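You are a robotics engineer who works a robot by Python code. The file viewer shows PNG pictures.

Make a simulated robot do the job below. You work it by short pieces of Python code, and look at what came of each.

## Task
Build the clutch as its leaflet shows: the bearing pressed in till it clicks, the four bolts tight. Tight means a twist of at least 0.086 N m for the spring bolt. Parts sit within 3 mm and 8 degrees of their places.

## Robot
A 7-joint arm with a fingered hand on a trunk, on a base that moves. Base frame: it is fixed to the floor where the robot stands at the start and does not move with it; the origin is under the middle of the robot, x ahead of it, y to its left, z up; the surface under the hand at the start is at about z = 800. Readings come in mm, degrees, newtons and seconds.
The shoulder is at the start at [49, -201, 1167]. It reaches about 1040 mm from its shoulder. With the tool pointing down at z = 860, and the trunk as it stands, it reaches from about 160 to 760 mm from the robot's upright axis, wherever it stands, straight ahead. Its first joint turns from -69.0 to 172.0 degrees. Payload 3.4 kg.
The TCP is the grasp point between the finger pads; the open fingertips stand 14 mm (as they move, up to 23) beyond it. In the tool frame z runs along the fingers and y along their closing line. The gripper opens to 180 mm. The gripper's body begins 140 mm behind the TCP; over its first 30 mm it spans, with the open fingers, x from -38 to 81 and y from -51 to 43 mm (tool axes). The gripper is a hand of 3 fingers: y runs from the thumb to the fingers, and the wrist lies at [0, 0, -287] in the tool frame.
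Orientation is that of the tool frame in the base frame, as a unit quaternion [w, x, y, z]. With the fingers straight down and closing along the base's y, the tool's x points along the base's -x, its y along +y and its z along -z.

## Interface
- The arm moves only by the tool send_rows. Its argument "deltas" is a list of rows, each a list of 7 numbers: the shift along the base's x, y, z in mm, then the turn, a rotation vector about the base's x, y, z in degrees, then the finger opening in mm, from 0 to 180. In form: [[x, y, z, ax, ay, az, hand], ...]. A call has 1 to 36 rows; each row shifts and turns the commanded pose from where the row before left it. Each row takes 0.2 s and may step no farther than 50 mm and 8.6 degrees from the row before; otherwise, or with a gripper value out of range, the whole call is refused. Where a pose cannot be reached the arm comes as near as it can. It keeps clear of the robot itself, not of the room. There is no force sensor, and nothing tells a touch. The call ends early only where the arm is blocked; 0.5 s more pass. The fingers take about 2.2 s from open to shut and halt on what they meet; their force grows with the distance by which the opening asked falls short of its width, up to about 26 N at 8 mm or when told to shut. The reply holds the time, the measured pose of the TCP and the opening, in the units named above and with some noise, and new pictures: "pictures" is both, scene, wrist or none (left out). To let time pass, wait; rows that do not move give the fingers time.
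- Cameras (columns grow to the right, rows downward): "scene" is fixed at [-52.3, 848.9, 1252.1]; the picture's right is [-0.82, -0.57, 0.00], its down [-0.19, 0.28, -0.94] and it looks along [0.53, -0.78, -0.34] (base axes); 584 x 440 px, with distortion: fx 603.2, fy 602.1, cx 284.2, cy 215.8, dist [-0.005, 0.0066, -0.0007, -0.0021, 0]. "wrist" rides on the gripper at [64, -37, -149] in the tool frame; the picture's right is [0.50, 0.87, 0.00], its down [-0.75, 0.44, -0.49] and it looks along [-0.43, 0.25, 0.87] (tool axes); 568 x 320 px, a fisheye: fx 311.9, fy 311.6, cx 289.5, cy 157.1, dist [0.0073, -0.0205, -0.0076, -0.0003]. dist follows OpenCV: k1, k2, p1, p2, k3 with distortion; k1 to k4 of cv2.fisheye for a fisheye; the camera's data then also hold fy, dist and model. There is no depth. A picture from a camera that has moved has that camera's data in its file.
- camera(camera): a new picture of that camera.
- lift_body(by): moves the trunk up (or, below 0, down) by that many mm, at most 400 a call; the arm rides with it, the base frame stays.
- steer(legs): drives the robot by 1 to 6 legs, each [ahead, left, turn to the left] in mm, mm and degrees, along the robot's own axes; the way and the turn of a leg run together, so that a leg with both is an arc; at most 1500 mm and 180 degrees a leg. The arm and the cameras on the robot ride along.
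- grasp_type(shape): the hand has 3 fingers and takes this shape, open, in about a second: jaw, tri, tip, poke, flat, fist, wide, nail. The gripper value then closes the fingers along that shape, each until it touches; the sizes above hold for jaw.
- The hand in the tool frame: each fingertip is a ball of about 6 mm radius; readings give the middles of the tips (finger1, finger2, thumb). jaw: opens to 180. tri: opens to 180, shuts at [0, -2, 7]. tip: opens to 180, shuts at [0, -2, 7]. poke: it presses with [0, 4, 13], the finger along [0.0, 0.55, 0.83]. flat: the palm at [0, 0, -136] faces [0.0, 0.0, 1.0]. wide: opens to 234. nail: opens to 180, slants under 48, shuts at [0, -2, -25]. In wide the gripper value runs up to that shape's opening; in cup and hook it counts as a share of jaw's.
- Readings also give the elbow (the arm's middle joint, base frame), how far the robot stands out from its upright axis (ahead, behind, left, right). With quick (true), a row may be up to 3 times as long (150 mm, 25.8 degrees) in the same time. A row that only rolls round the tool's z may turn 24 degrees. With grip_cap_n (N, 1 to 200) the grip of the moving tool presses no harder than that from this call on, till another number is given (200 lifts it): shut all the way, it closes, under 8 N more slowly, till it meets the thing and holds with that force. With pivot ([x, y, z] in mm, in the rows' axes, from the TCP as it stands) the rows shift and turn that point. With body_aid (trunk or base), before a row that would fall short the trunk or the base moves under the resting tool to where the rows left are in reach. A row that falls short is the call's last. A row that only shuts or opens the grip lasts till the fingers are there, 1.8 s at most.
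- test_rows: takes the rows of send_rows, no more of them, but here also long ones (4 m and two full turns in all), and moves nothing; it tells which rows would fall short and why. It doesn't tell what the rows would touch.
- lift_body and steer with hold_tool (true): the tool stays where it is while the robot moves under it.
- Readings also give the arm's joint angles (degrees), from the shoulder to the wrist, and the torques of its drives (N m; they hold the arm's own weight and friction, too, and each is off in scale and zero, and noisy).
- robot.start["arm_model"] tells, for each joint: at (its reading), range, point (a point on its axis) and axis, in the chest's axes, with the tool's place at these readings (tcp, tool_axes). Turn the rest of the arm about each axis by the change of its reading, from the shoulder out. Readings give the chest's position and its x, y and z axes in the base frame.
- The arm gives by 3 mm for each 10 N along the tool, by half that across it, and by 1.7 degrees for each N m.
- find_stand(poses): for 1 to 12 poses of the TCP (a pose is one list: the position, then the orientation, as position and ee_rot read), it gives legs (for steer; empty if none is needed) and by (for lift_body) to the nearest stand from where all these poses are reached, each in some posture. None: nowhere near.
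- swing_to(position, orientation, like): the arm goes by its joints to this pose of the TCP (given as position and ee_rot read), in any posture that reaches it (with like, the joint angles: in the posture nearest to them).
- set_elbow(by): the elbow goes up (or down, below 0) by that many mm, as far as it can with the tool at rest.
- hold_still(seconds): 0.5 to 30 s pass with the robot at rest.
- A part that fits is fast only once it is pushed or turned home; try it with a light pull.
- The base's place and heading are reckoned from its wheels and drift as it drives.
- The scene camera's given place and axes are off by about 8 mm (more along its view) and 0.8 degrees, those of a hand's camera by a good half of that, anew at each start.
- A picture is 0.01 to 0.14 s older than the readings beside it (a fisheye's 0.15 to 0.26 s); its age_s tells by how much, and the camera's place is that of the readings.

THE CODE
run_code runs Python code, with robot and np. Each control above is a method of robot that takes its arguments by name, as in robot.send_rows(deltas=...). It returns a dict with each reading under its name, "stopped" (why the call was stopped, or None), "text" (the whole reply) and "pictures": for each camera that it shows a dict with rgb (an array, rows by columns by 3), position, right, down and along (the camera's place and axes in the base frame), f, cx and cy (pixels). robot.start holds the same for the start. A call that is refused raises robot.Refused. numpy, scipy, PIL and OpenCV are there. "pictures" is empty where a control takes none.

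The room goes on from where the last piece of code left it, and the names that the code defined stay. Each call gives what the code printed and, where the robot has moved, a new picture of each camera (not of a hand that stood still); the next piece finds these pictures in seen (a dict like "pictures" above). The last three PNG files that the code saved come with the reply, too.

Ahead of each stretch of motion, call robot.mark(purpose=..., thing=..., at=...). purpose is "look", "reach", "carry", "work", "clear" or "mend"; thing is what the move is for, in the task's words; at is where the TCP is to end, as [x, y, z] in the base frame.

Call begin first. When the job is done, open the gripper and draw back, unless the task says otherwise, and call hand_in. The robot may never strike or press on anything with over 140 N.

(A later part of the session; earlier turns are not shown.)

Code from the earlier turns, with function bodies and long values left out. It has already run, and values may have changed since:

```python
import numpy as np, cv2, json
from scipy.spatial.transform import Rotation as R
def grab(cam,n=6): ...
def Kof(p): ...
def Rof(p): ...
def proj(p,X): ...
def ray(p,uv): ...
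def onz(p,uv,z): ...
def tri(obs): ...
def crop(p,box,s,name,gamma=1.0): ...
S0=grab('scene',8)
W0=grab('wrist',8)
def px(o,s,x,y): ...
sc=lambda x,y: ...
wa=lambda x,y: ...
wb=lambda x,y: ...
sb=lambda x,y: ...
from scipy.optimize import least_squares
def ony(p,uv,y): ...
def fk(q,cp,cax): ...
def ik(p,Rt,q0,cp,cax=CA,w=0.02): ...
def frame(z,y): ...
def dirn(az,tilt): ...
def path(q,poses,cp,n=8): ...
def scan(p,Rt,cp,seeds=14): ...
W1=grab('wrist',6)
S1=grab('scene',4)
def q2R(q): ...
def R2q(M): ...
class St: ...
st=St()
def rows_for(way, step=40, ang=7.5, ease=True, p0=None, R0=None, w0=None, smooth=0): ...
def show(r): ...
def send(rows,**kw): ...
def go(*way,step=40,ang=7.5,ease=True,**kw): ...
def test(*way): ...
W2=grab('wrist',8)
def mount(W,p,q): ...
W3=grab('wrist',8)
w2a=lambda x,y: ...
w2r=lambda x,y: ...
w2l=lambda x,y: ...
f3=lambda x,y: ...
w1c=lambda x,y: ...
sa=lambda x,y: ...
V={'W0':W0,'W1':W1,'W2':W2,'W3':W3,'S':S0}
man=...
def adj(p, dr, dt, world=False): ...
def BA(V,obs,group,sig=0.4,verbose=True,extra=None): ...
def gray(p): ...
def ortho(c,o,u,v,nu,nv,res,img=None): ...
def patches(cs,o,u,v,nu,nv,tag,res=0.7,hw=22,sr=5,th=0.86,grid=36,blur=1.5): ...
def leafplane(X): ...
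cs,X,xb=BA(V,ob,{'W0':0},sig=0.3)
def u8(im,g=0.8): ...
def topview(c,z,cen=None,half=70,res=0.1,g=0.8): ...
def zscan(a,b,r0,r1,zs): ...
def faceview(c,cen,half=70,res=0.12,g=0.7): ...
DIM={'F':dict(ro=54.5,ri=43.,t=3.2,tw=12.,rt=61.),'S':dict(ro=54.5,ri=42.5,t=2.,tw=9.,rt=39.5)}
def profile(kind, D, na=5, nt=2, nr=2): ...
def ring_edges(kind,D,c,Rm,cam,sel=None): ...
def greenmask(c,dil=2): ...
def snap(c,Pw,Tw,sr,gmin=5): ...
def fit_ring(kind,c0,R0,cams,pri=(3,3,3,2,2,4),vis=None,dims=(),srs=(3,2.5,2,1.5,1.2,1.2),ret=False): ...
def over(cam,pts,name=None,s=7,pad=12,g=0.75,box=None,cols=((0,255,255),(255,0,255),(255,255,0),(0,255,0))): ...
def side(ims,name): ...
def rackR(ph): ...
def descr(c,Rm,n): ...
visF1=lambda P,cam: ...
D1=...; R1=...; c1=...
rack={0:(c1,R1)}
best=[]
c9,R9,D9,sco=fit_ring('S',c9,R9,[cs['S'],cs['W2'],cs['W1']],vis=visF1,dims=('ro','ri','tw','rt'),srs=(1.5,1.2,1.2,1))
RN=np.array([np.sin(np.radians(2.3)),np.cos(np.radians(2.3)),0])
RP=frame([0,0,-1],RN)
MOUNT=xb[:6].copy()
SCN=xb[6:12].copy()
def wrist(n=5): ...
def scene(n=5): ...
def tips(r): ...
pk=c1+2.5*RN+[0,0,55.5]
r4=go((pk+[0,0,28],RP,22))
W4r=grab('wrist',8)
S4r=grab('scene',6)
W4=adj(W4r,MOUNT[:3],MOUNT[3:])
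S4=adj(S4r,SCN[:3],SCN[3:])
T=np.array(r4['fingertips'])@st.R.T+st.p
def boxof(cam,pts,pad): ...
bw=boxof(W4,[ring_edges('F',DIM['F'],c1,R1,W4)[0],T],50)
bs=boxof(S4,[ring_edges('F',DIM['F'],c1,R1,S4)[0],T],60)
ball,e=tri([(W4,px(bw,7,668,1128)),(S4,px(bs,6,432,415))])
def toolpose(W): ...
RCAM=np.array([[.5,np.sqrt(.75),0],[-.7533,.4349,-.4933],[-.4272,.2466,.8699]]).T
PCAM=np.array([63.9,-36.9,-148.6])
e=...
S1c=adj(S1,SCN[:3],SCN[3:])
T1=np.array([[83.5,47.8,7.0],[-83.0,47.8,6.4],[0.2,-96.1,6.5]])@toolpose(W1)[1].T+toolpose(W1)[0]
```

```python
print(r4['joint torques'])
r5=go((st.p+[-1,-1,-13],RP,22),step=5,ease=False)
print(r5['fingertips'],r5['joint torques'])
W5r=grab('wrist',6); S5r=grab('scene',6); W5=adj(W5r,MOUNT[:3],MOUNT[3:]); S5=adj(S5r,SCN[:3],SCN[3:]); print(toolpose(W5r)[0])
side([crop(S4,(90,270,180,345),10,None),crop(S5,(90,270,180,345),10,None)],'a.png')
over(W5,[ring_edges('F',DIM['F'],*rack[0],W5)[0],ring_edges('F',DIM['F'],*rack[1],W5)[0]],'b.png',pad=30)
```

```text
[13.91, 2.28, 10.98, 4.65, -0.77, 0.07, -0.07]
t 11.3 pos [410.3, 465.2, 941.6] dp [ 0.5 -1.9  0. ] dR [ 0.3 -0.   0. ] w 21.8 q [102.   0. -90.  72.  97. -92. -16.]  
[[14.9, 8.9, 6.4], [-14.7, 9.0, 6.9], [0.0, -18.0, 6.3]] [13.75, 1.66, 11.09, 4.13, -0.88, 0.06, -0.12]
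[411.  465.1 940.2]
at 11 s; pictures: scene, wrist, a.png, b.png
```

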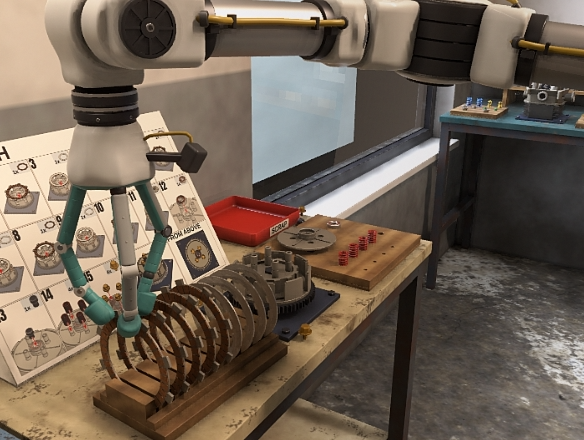

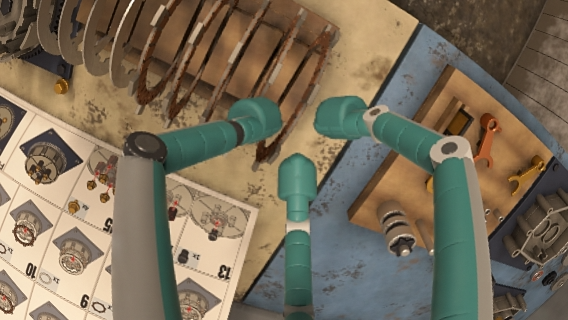

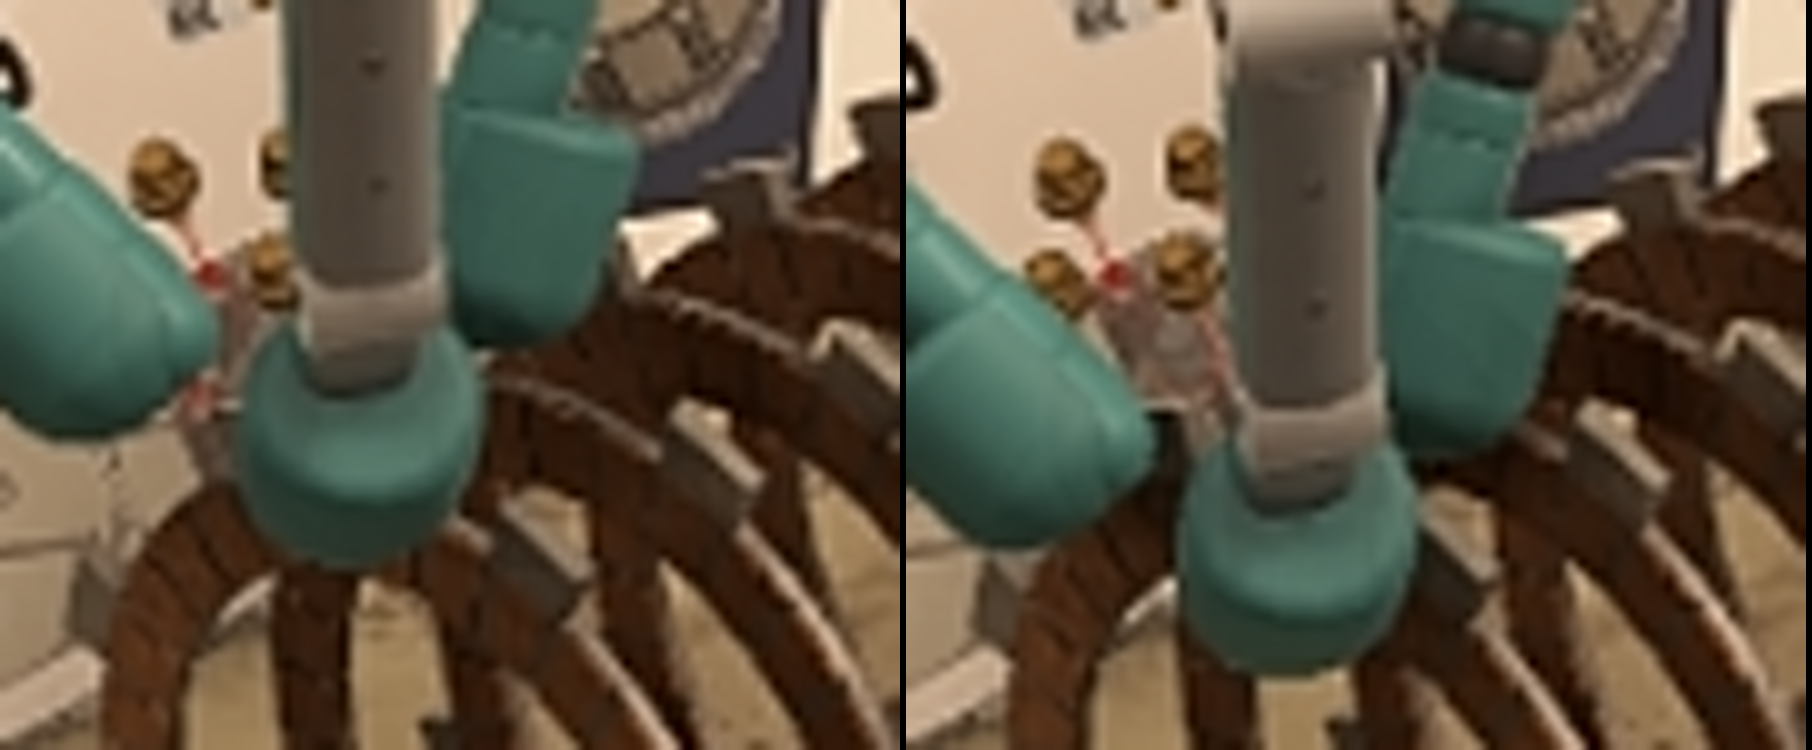

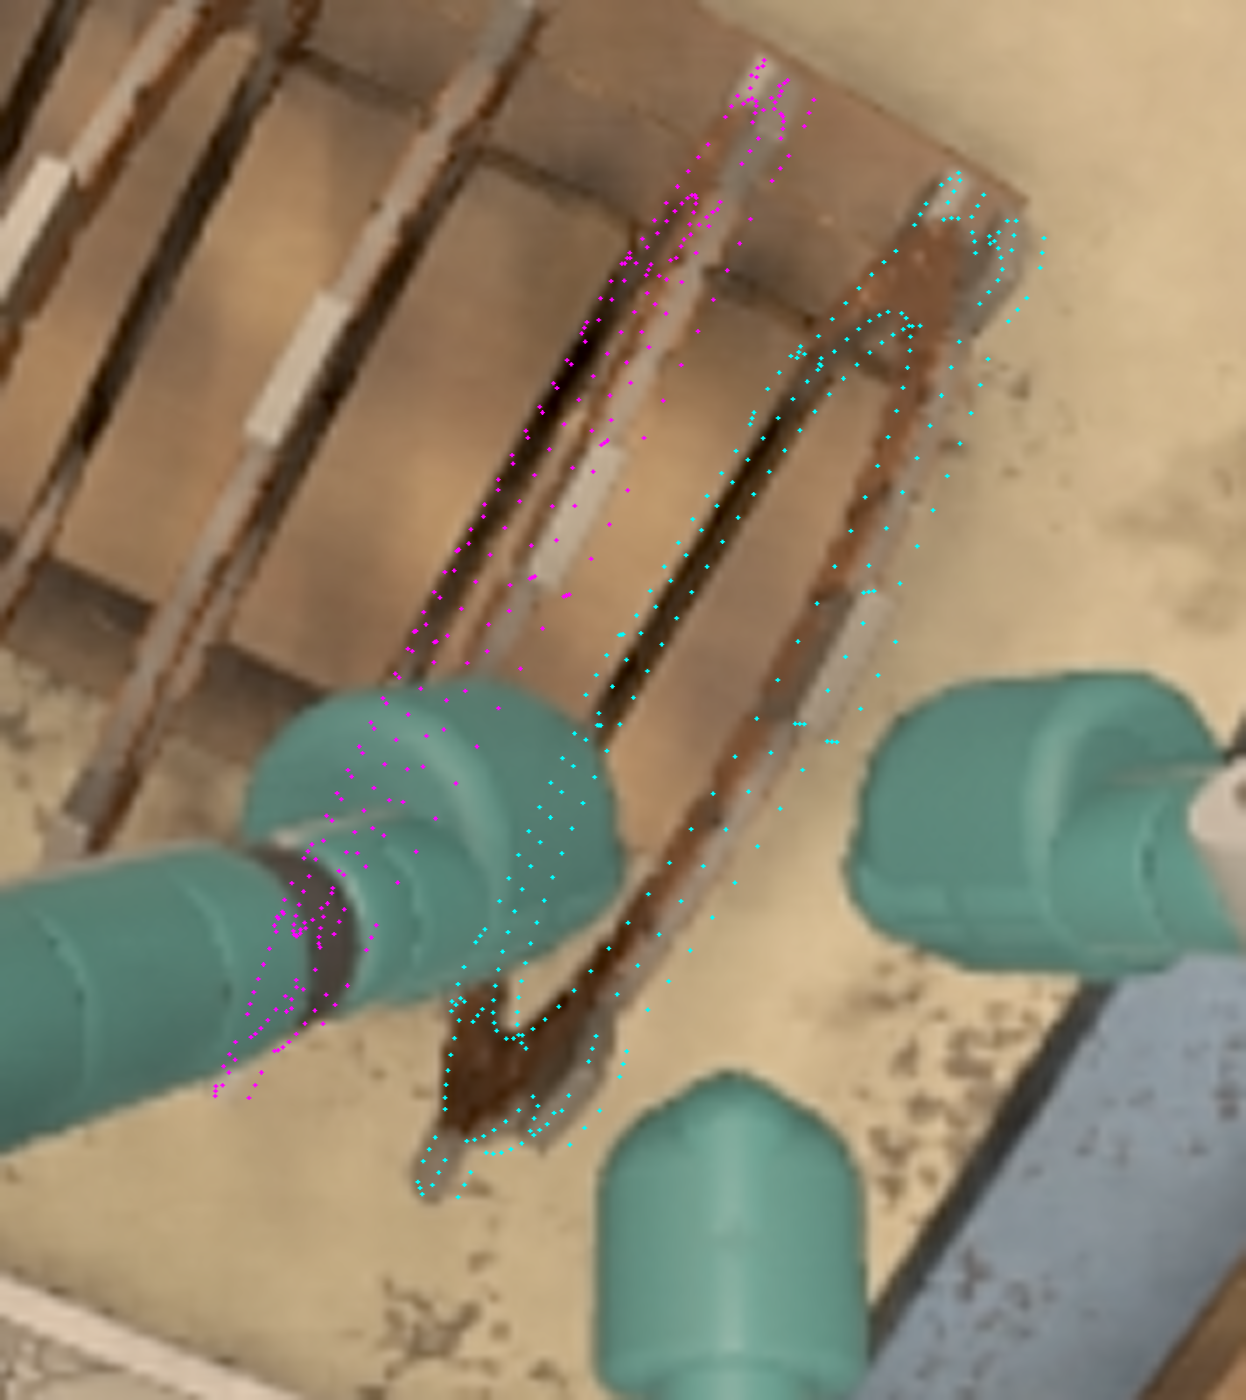

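```python
d=np.abs(S5['rgb']-S4['rgb']).mean(2); d3=np.abs(S5['rgb']-S0['rgb']).mean(2)
side([crop(np.dstack([d*5]*3),(90,270,200,400),7,None),crop(np.dstack([d3*5]*3),(90,270,200,400),7,None)],'a.png')
V.update(W4=W4r,W5=W5r); cs['W4']=W4; cs['W5']=W5
o,u,v=leafplane(X)
ob=dict(man); ob.update(patches(cs,[310,-240,799],[1,0,0],[0,1,0],600,1130,'T',grid=30)); ob.update(patches(cs,o,u,v,600,430,'L',grid=48)); print(len(ob),{n:sum(n in d for d in ob.values()) for n in V})
cs,X,xb=BA(V,ob,{'W0':0},sig=0.3)
for n in('W4','W5'):
    print(n,cs[n]['position'])
    for i in range(4):
        c,Rm,_,sco=fit_ring('F',*rack[i],[cs[n]],pri=(1,1,1,2,2,.5),vis=visF1,srs=(2,1.5,1.2,1.)); print(i,descr(c,Rm,8),'top',c+55*np.array([0,0,1])-55*Rm[2,2]*Rm[:,2])
over(cs['W5'],[ring_edges('F',DIM['F'],*rack[i],cs['W5'])[0] for i in range(3)],'b.png',pad=30)
```

```text
228 {'W0': 134, 'W1': 92, 'W2': 106, 'W3': 75, 'S': 93, 'W4': 107, 'W5': 104}
mount [-0.72 -0.51 -0.03  0.04 -1.14 -1.98] [0.14 0.09 0.11 2.39 2.3  2.33]
scene [ 0.31  0.96  0.2  -9.48  6.46  7.5 ] [0.12 0.12 0.14 2.66 2.74 2.67]
per view [[ 0.02 -0.04  0.   -0.02 -0.01  0.37]
 [-0.09 -0.07 -0.12  0.85 -0.67 -0.1 ]
 [-0.    0.03  0.04 -0.42 -0.25 -0.32]
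 [-0.    0.03  0.08 -0.46  0.55  0.27]
 [ 0.07  0.02  0.    0.61 -0.05 -1.3 ]
 [ 0.   -0.01 -0.01 -0.59  0.41  1.12]]
drift [-3.57 -1.78  2.28 -0.1 ]
median px 0.040895122317429866
W4 [ 346.2  430.7 1104.7]
0 c [410.8 465.4 870.9] yaw 2.5 lean 0.4 phase 21.5 top [410.8 465.7 925.9]
1 c [409.9 441.3 870.7] yaw 2.2 lean 0.2 phase 22.0 top [409.9 441.5 925.7]
2 c [408.4 417.2 871.6] yaw 2.5 lean 0.1 phase 22.1 top [408.4 417.2 926.6]
3 c [408.4 392.7 871.7] yaw 2.3 lean 0.4 phase 22.0 top [408.4 393.  926.7]
W5 [ 343.6  429.1 1090.9]
0 c [410.5 465.2 870.7] yaw 2.3 lean 0.3 phase 22.6 top [410.6 465.5 925.7]
1 c [410.1 440.8 871. ] yaw 2.4 lean 0.4 phase 23.6 top [410.2 441.2 926. ]
2 c [409.8 416.8 871.2] yaw 2.4 lean 0.3 phase 22.2 top [409.8 417.1 926.2]
3 c [408.2 392.7 871.3] yaw 2.3 lean 0.4 phase 21.7 top [408.2 393.  926.3]
at 11 s; pictures: a.png, b.png
```

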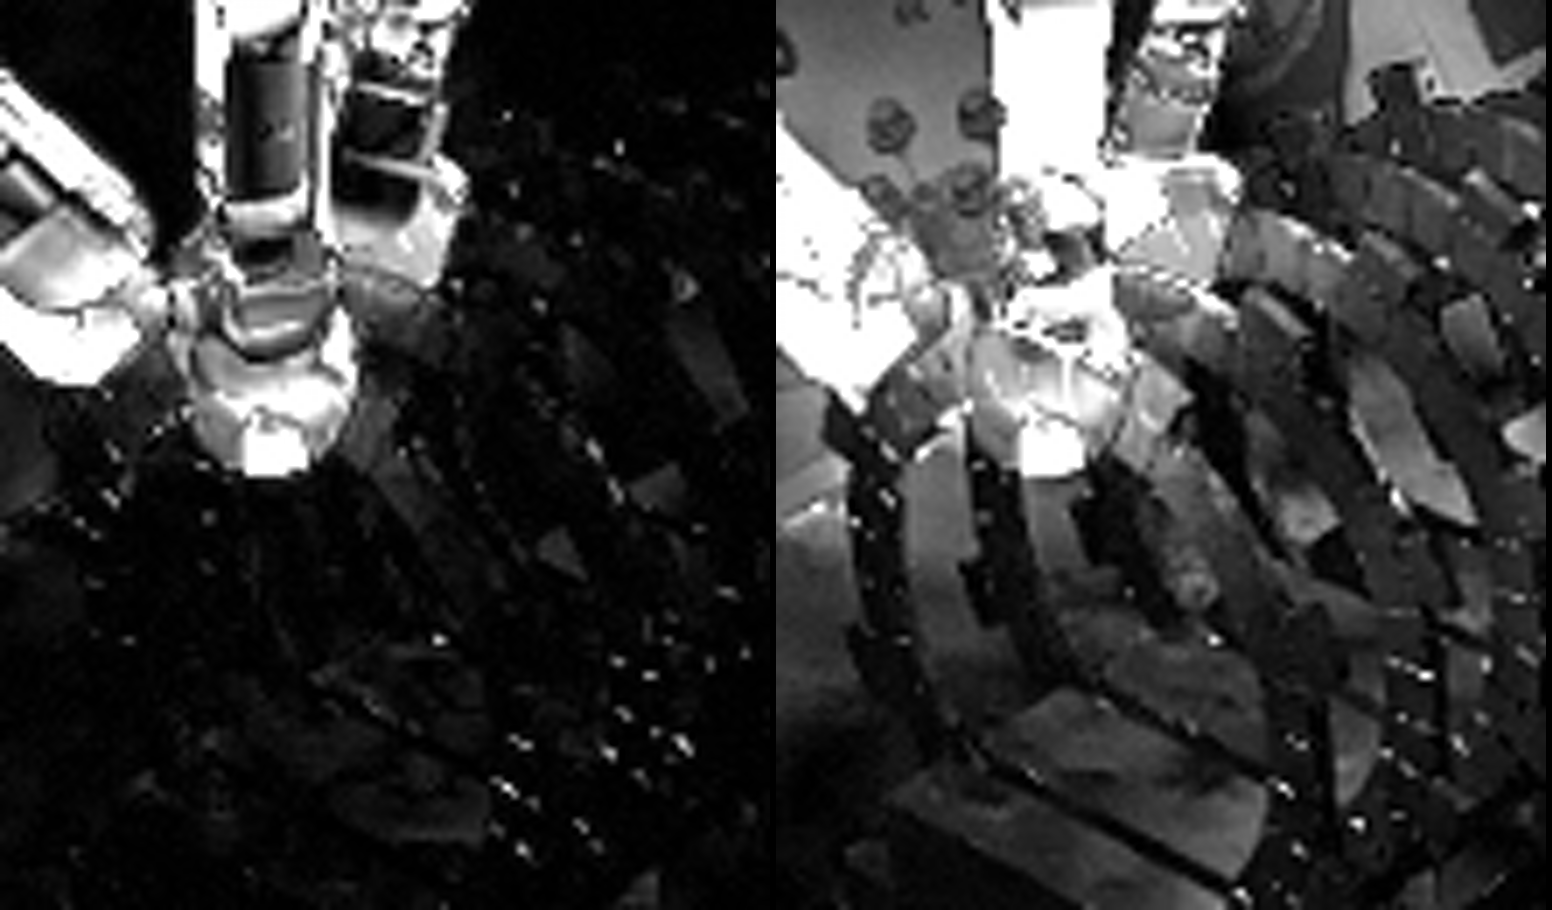

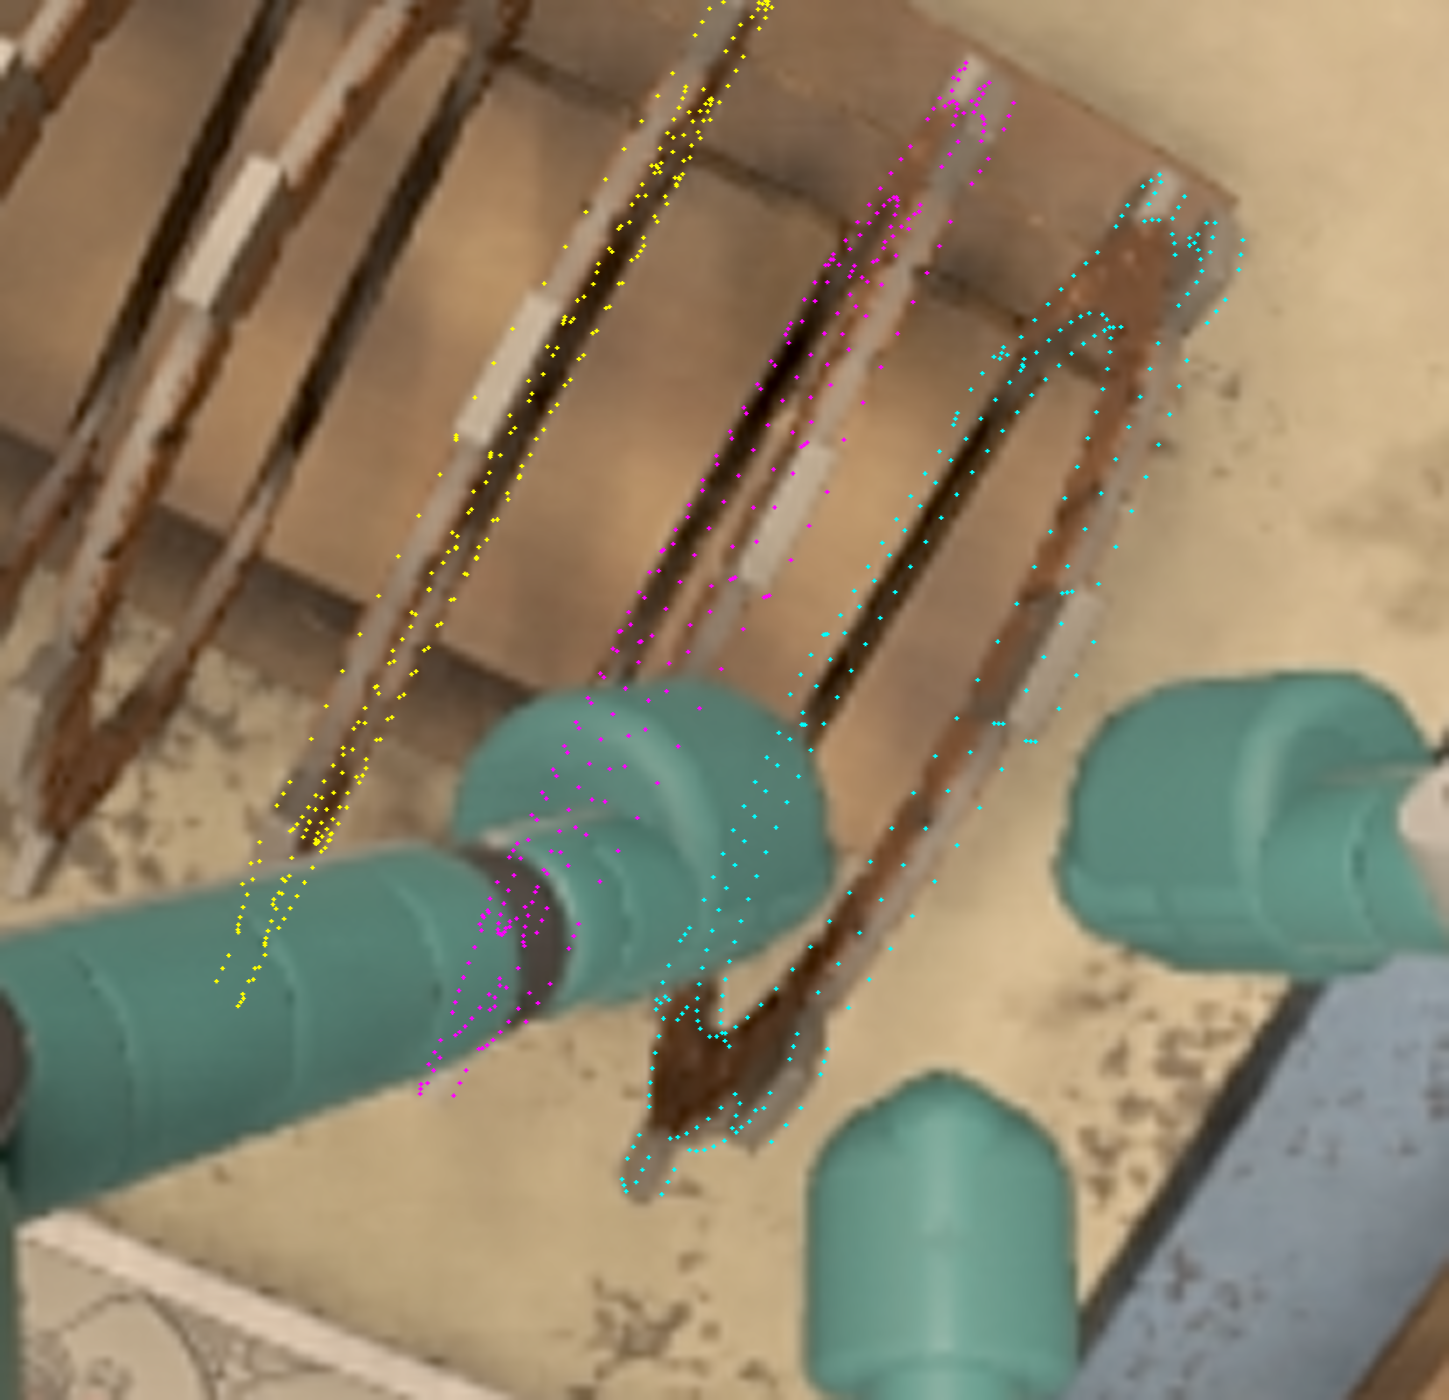

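```python
MOUNT=xb[:6].copy(); SCN=xb[6:12].copy()
ball,e=tri([(cs['W4'],px(bw,7,668,1144)),(cs['S'],px((50,230),12,678,885))]); print(ball,e)
def Rtool(c): # tool axes from a corrected wrist camera
    return (R.from_rotvec(np.radians(MOUNT[:3])).as_matrix()@Rof(c)).T@RCAM.T
Rt=Rtool(cs['W4']); tcp=ball-Rt@np.array([-14.8,8.7,6.8]); print('tcp in map',tcp,'cmd',[410.8,468.1,954.6],'read',r4['position'],np.degrees(R.from_matrix(Rt@RP.T).as_rotvec()))
PC=Rt.T@(cs['W4']['position']-tcp); print(PC)
def tcp_map(c): Rt=Rtool(c); return c['position']-Rt@PC,Rt
for n,cmd in(('W2',[445,170,980]),('W3',[418,400,975]),('W4',[410.8,468.1,954.6]),('W5',st.p)): print(n,tcp_map(cs[n])[0],tcp_map(cs[n])[0]-cmd)
t5,Rt5=tcp_map(cs['W5']); T5=np.array(r5['fingertips'])@Rt5.T+t5; print(T5)
def sphere(cam,c,r,n=24):
    d=c-cam['position']; d/=np.linalg.norm(d); a=np.cross(d,[0,0,1.]); a/=np.linalg.norm(a); b=np.cross(d,a); t=np.linspace(0,2*np.pi,n,endpoint=False)[:,None]; return c+r*(a*np.cos(t)+b*np.sin(t))
S5=adj(S5r,SCN[:3],SCN[3:])
side([over(c,[sphere(c,t,6) for t in T5],s=9,pad=20) for c in(cs['W5'],S5)],'a.png')
```

```text
[428.8 479.  945.6] [array([-0.2, -1.7]), array([-0.9, -0.4])]
tcp in map [413.7 470.8 952.4] cmd [410.8, 468.1, 954.6] read [411.7, 466.3, 954.2] [0.5 0.3 0.1]
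[  66.8  -41.5 -152.3]
W2 [446.3 171.8 977.4] [ 1.3  1.8 -2.6]
W3 [418.9 403.2 973.4] [ 0.9  3.2 -1.6]
W4 [413.7 470.8 952.4] [ 2.9  2.7 -2.2]
W5 [411.7 469.2 938.8] [ 2.   2.1 -2.8]
[[397.2 478.7 932.5]
 [426.8 477.7 932. ]
 [411.  451.2 932.4]]
at 11 s; pictures: a.png
```

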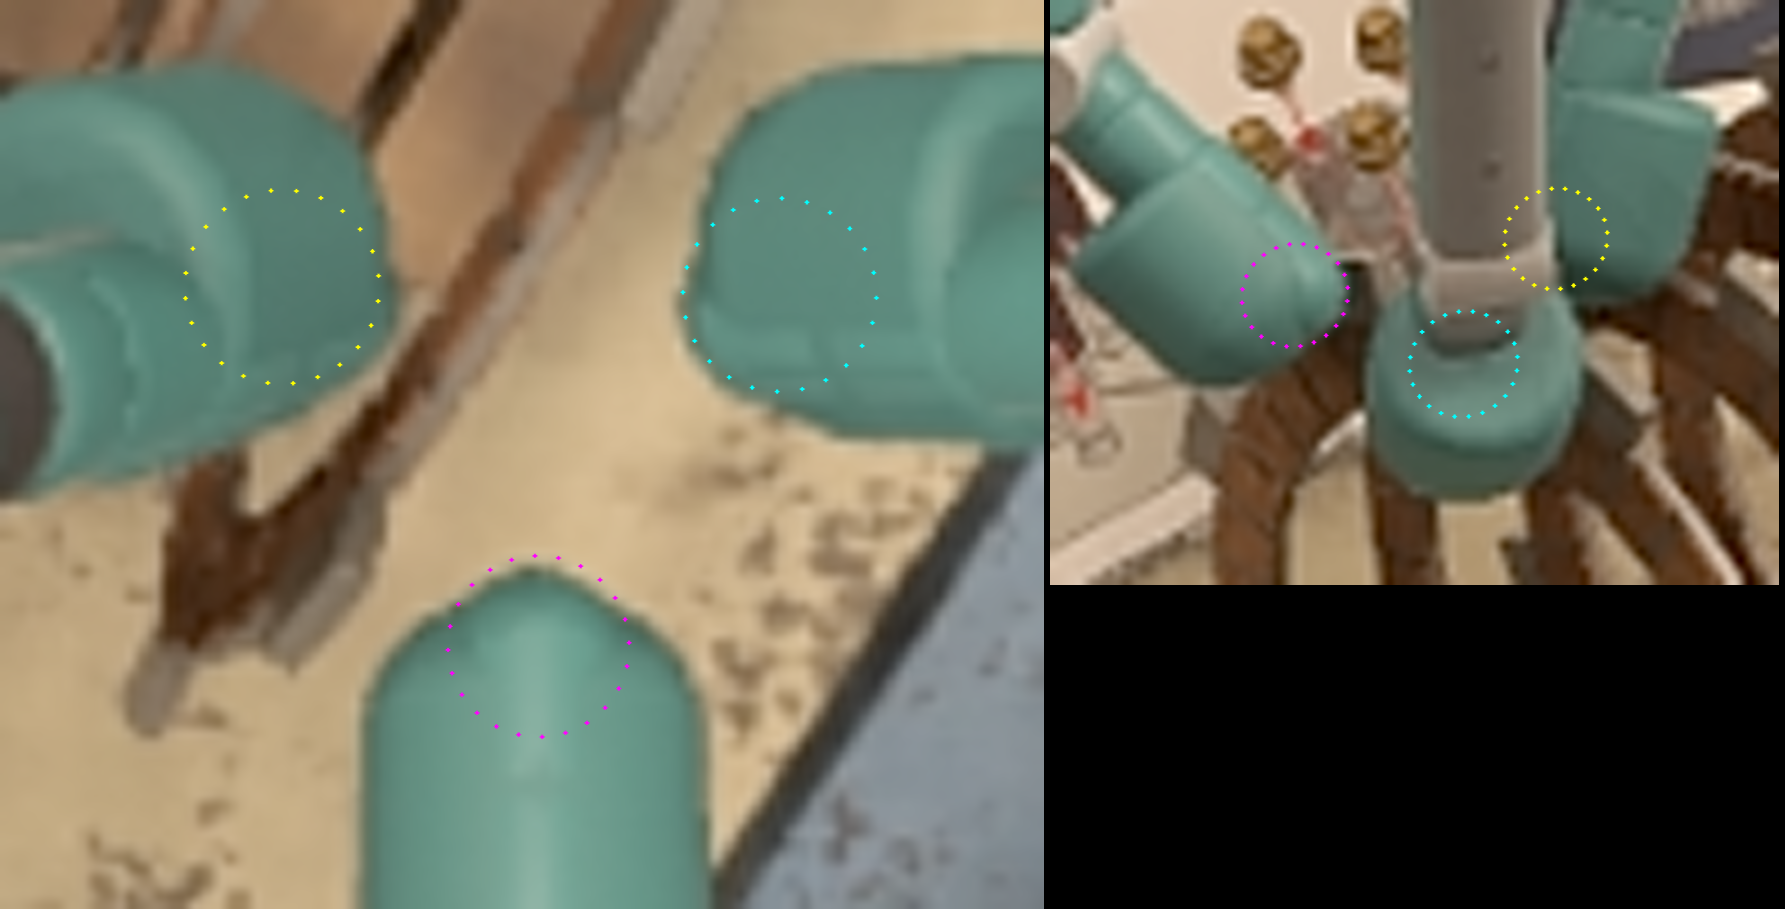

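```python
tg=np.array([409.0,468.7,930.3])
go((np.r_[tg[:2],939.5],RP,13),(tg,RP,13),step=5,ease=False)
r6=send([[0,-1.8,0,0,0,0,0],[0,0,0,0,0,0,0],[0,0,0,0,0,0,0]])
print(r6['fingertips'])
W6r=grab('wrist',5); S6=scene(5); W6=adj(W6r,MOUNT[:3],MOUNT[3:])
side([over(c,[ring_edges('F',DIM['F'],*rack[i],c)[0] for i in range(2)],s=6,pad=20) for c in(W6,S6)],'a.png')
```

```text
t 12.5 pos [409.6, 467.8, 930.1] dp [ 0.6 -0.9 -0.2] dR [ 0.3 -0.   0. ] w 13.0 q [101.  -0. -91.  72.  96. -91. -16.]  
t 13.7 pos [409.5, 464.2, 929.8] dp [ 0.5 -2.7 -0.5] dR [0.3 0.1 0. ] w 3.3 q [101.   0. -90.  72.  96. -91. -16.]  
[[2.3, 4.5, 5.8], [-1.2, 4.0, 6.8], [0.2, -5.5, 5.3]]
at 14 s; pictures: scene, wrist, a.png
```

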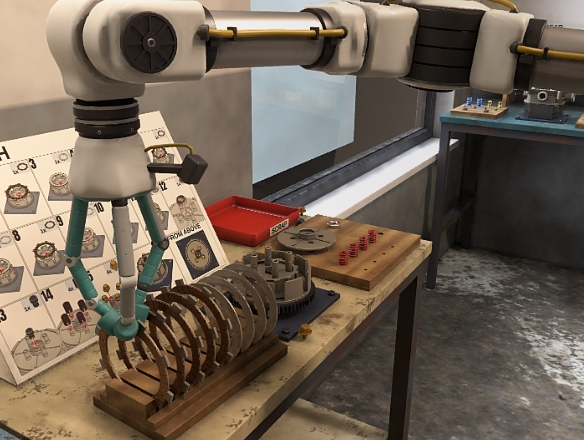

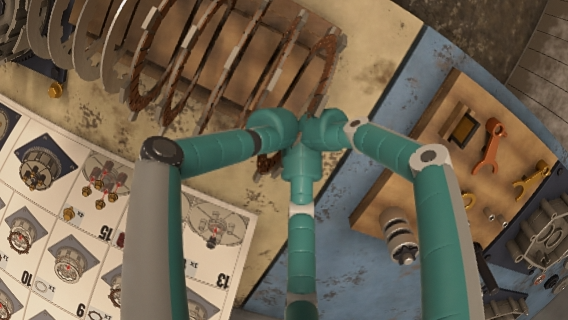

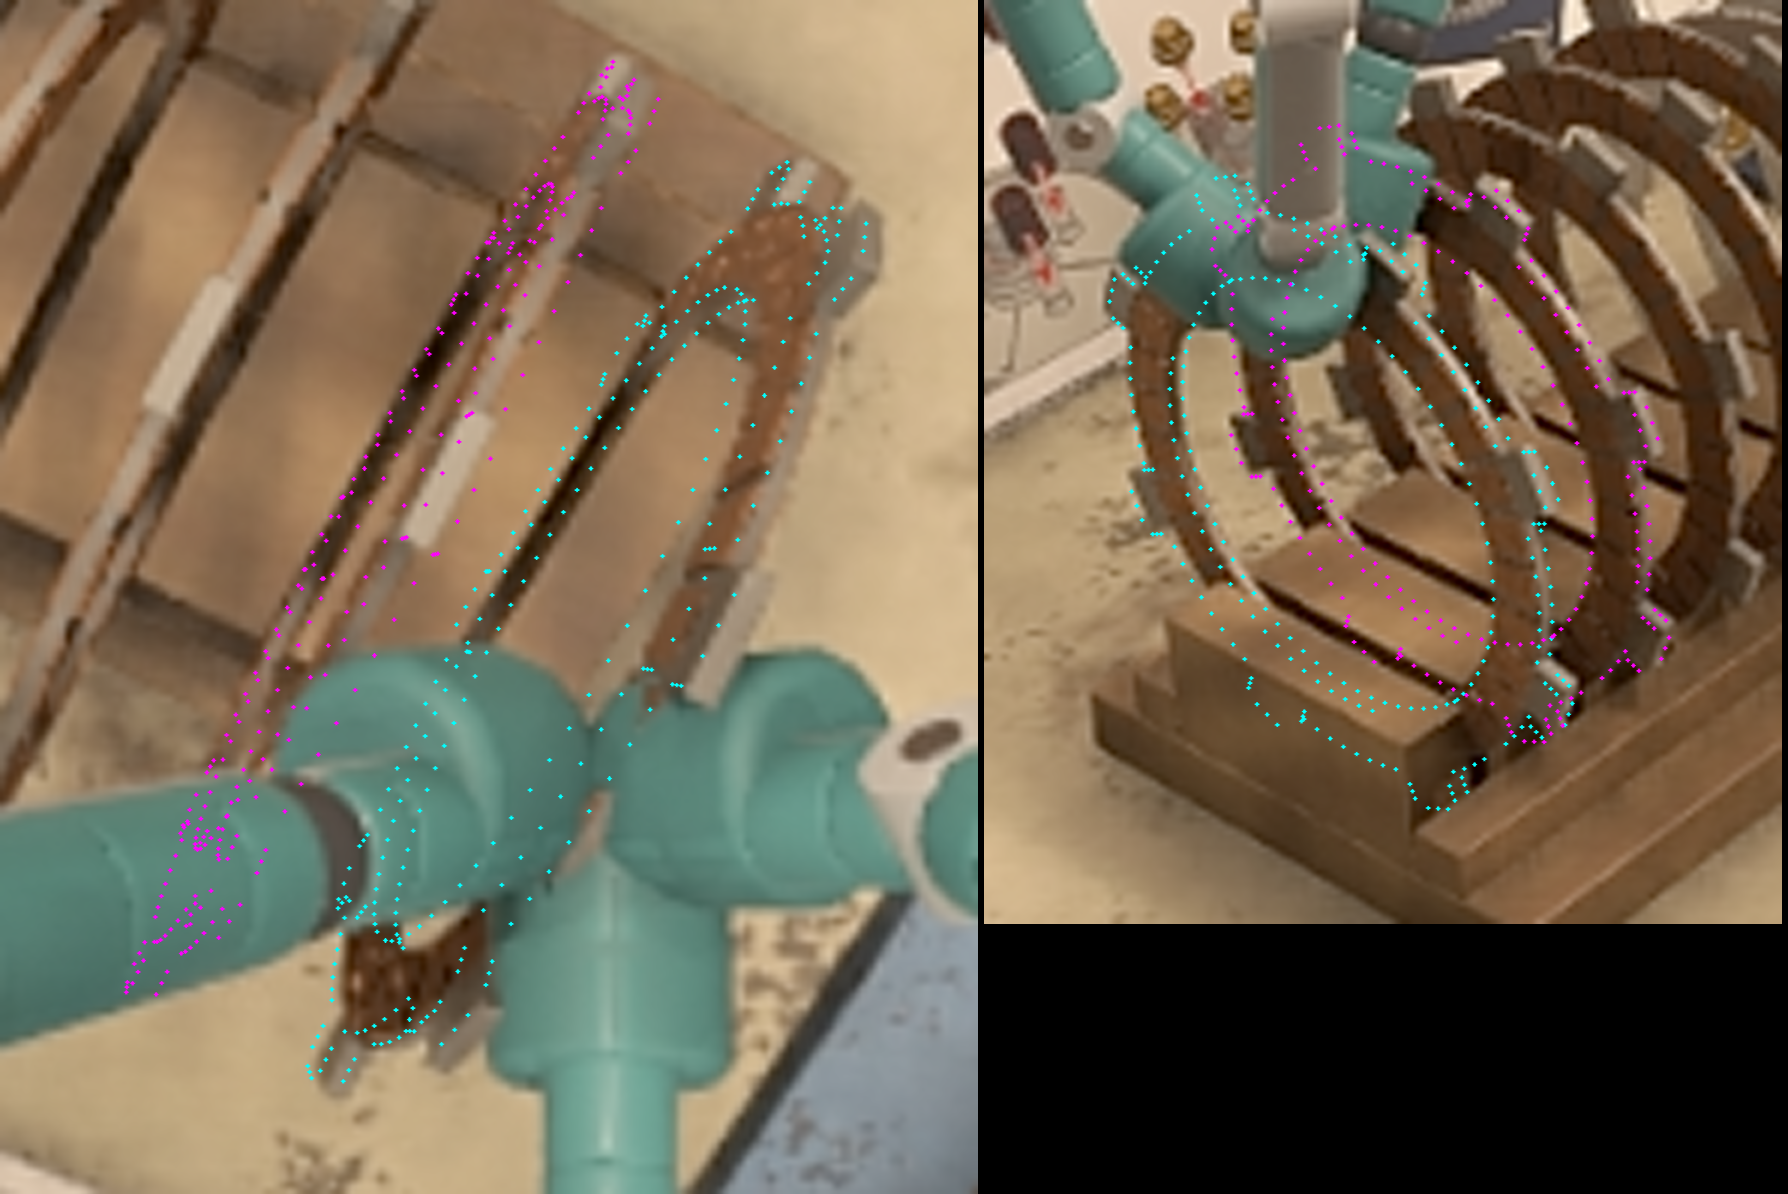

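```python
def planefit(P):
    c=np.median(P,0)
    for _ in range(5):
        n=np.linalg.svd(P-c)[2][2] if _ else None
        if n is None: n=np.linalg.svd(P-P.mean(0))[2][2]; c=P.mean(0)
        d=(P-c)@n; k=np.abs(d-np.median(d))<max(2.5*np.median(np.abs(d-np.median(d))),.3); P=P[k]; c=P.mean(0)
    return c,np.linalg.svd(P-c)[2][2],len(P)
PT=np.array([X[k] for k in X if k[0]=='T' and abs(X[k][2]-799)<3]); ct,nt,k=planefit(PT); nt*=np.sign(nt[2]); print(ct,nt*1000,k)
PL=np.array([X[k] for k in X if k[0]=='L' and '_' in k]); cl,nl,k=planefit(PL); print(cl,nl*1000,k)
def mkplane(c,n,o,u,nu,nv,flip=1):
    o=np.array(o,float); o-=n*((o-c)@n); u=np.array(u,float); u-=n*(u@n); u/=np.linalg.norm(u); v=np.cross(n,u)*flip; return dict(o=o,u=u,v=v,nu=nu,nv=nv)
PLN={'T':mkplane(ct,nt,[310,-240,799],[1,0,0],600,1130),'L':mkplane(cl,nl,X['L1'],[0,1,0],600,430)}
if PLN['L']['v'][2]<0: PLN['L']['v']*=-1
def bandp(c,pl):
    im,ok=ortho(c,pl['o'],pl['u'],pl['v'],pl['nu'],pl['nv'],.7,gray(c)); im=np.log(np.maximum(im,5)); return cv2.GaussianBlur(im,(0,0),1.5)-cv2.GaussianBlur(im,(0,0),7),ok
TPL=[]; hw=22
for tag,pl in PLN.items():
    O={n:bandp(cs[n],pl) for n in cs}
    for k,d in ob.items():
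        if k[0]==tag and '_' in k and abs((X[k]-pl['o'])@np.cross(pl['u'],pl['v']))<2:
            x,y=map(int,k[1:].split('_')); P=pl['o']+.7*(x*pl['u']+y*pl['v'])
            n=min(d,key=lambda n:np.linalg.norm(cs[n]['position']-P)/cs[n]['f']); TPL.append((tag,x,y,O[n][0][y-hw:y+hw+1,x-hw:x+hw+1].copy(),P))
print(len(TPL))
def localize(c,sr=9,pri=(.3,3),extra=None,verbose=True):
    for it in range(2):
        O={t:bandp(c,pl) for t,pl in PLN.items()}; Pw=[];U=[]
        for tag,x,y,Tm,P in TPL:
            im,ok=O[tag]; y0,x0=y-hw-sr,x-hw-sr
            if min(x0,y0)<0 or y+hw+sr>=im.shape[0] or x+hw+sr>=im.shape[1] or not ok[y-hw:y+hw+1,x-hw:x+hw+1].all(): continue
            m=cv2.matchTemplate(im[y0:y+hw+sr+1,x0:x+hw+sr+1],Tm,cv2.TM_CCOEFF_NORMED); j,i=np.unravel_index(m.argmax(),m.shape)
            if m[j,i]<.82 or not(0<i<2*sr and 0<j<2*sr): continue
            e=(i-sr+.5*(m[j,i-1]-m[j,i+1])/(m[j,i-1]-2*m[j,i]+m[j,i+1]),j-sr+.5*(m[j-1,i]-m[j+1,i])/(m[j-1,i]-2*m[j,i]+m[j+1,i]))
            Pw.append(P); U.append(proj(c,P+.7*(e[0]*PLN[tag]['u']+e[1]*PLN[tag]['v']))[0])
        if len(Pw)<4: print('localize: too few',len(Pw)); return c
        Pw=np.array(Pw);U=np.array(U)
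        rr=least_squares(lambda x:np.r_[x/np.repeat(pri,3)*.25,(proj(adj(c,x[:3],x[3:],True),Pw)-U).ravel()],np.zeros(6),loss='cauchy',f_scale=.4)
        c=adj(c,rr.x[:3],rr.x[3:],True); sr=5
        if verbose and it==0: print('loc',len(Pw),np.round(rr.x,1),'med %.2f'%np.median(np.abs(rr.fun[6:])))
    return c
W6=localize(W6); t6,Rt6=tcp_map(W6); print(t6,t6-st.p)
c,Rm,_,sco=fit_ring('F',rack[0][0]+[0,1.5,0],R.from_euler('x',-2,degrees=True).as_matrix()@rack[0][1],[W6,S6],vis=visF1,srs=(3,2.5,2,1.5,1.2,1.)); print(descr(c,Rm,8),sco)
T6=np.array(r6['fingertips'])@Rt6.T+t6; print('tips in ring frame: radius, off plane',[(np.linalg.norm(((t-c)@Rm)[:2]).round(1),((t-c)@Rm)[2].round(1)) for t in T6])
side([over(cm,[ring_edges('F',DIM['F'],c,Rm,cm)[0]]+[sphere(cm,t,6) for t in T6],s=7,pad=20) for cm in(W6,S6)],'a.png'); crop(W6,(240,90,370,190),12,'b.png')
```

```text
[517.2 266.4 799.7] [  -6.8    3.6 1000. ] 48
[635.2 277.5 912.1] [-869.6   -3.   493.7] 69
139
loc 36 [-0.1  0.   0.   0.3  1.3  0.2] med 0.07
[412.2 469.4 927.2] [ 3.2  2.5 -3.1]
c [409.7 466.8 873.8] yaw 2.4 lean 2.1 phase 22.9 162.04310482152718
tips in ring frame: radius, off plane [(np.float64(47.9), np.float64(5.5)), (np.float64(47.0), np.float64(5.0)), (np.float64(48.1), np.float64(-4.5))]
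at 14 s; pictures: a.png, b.png
```

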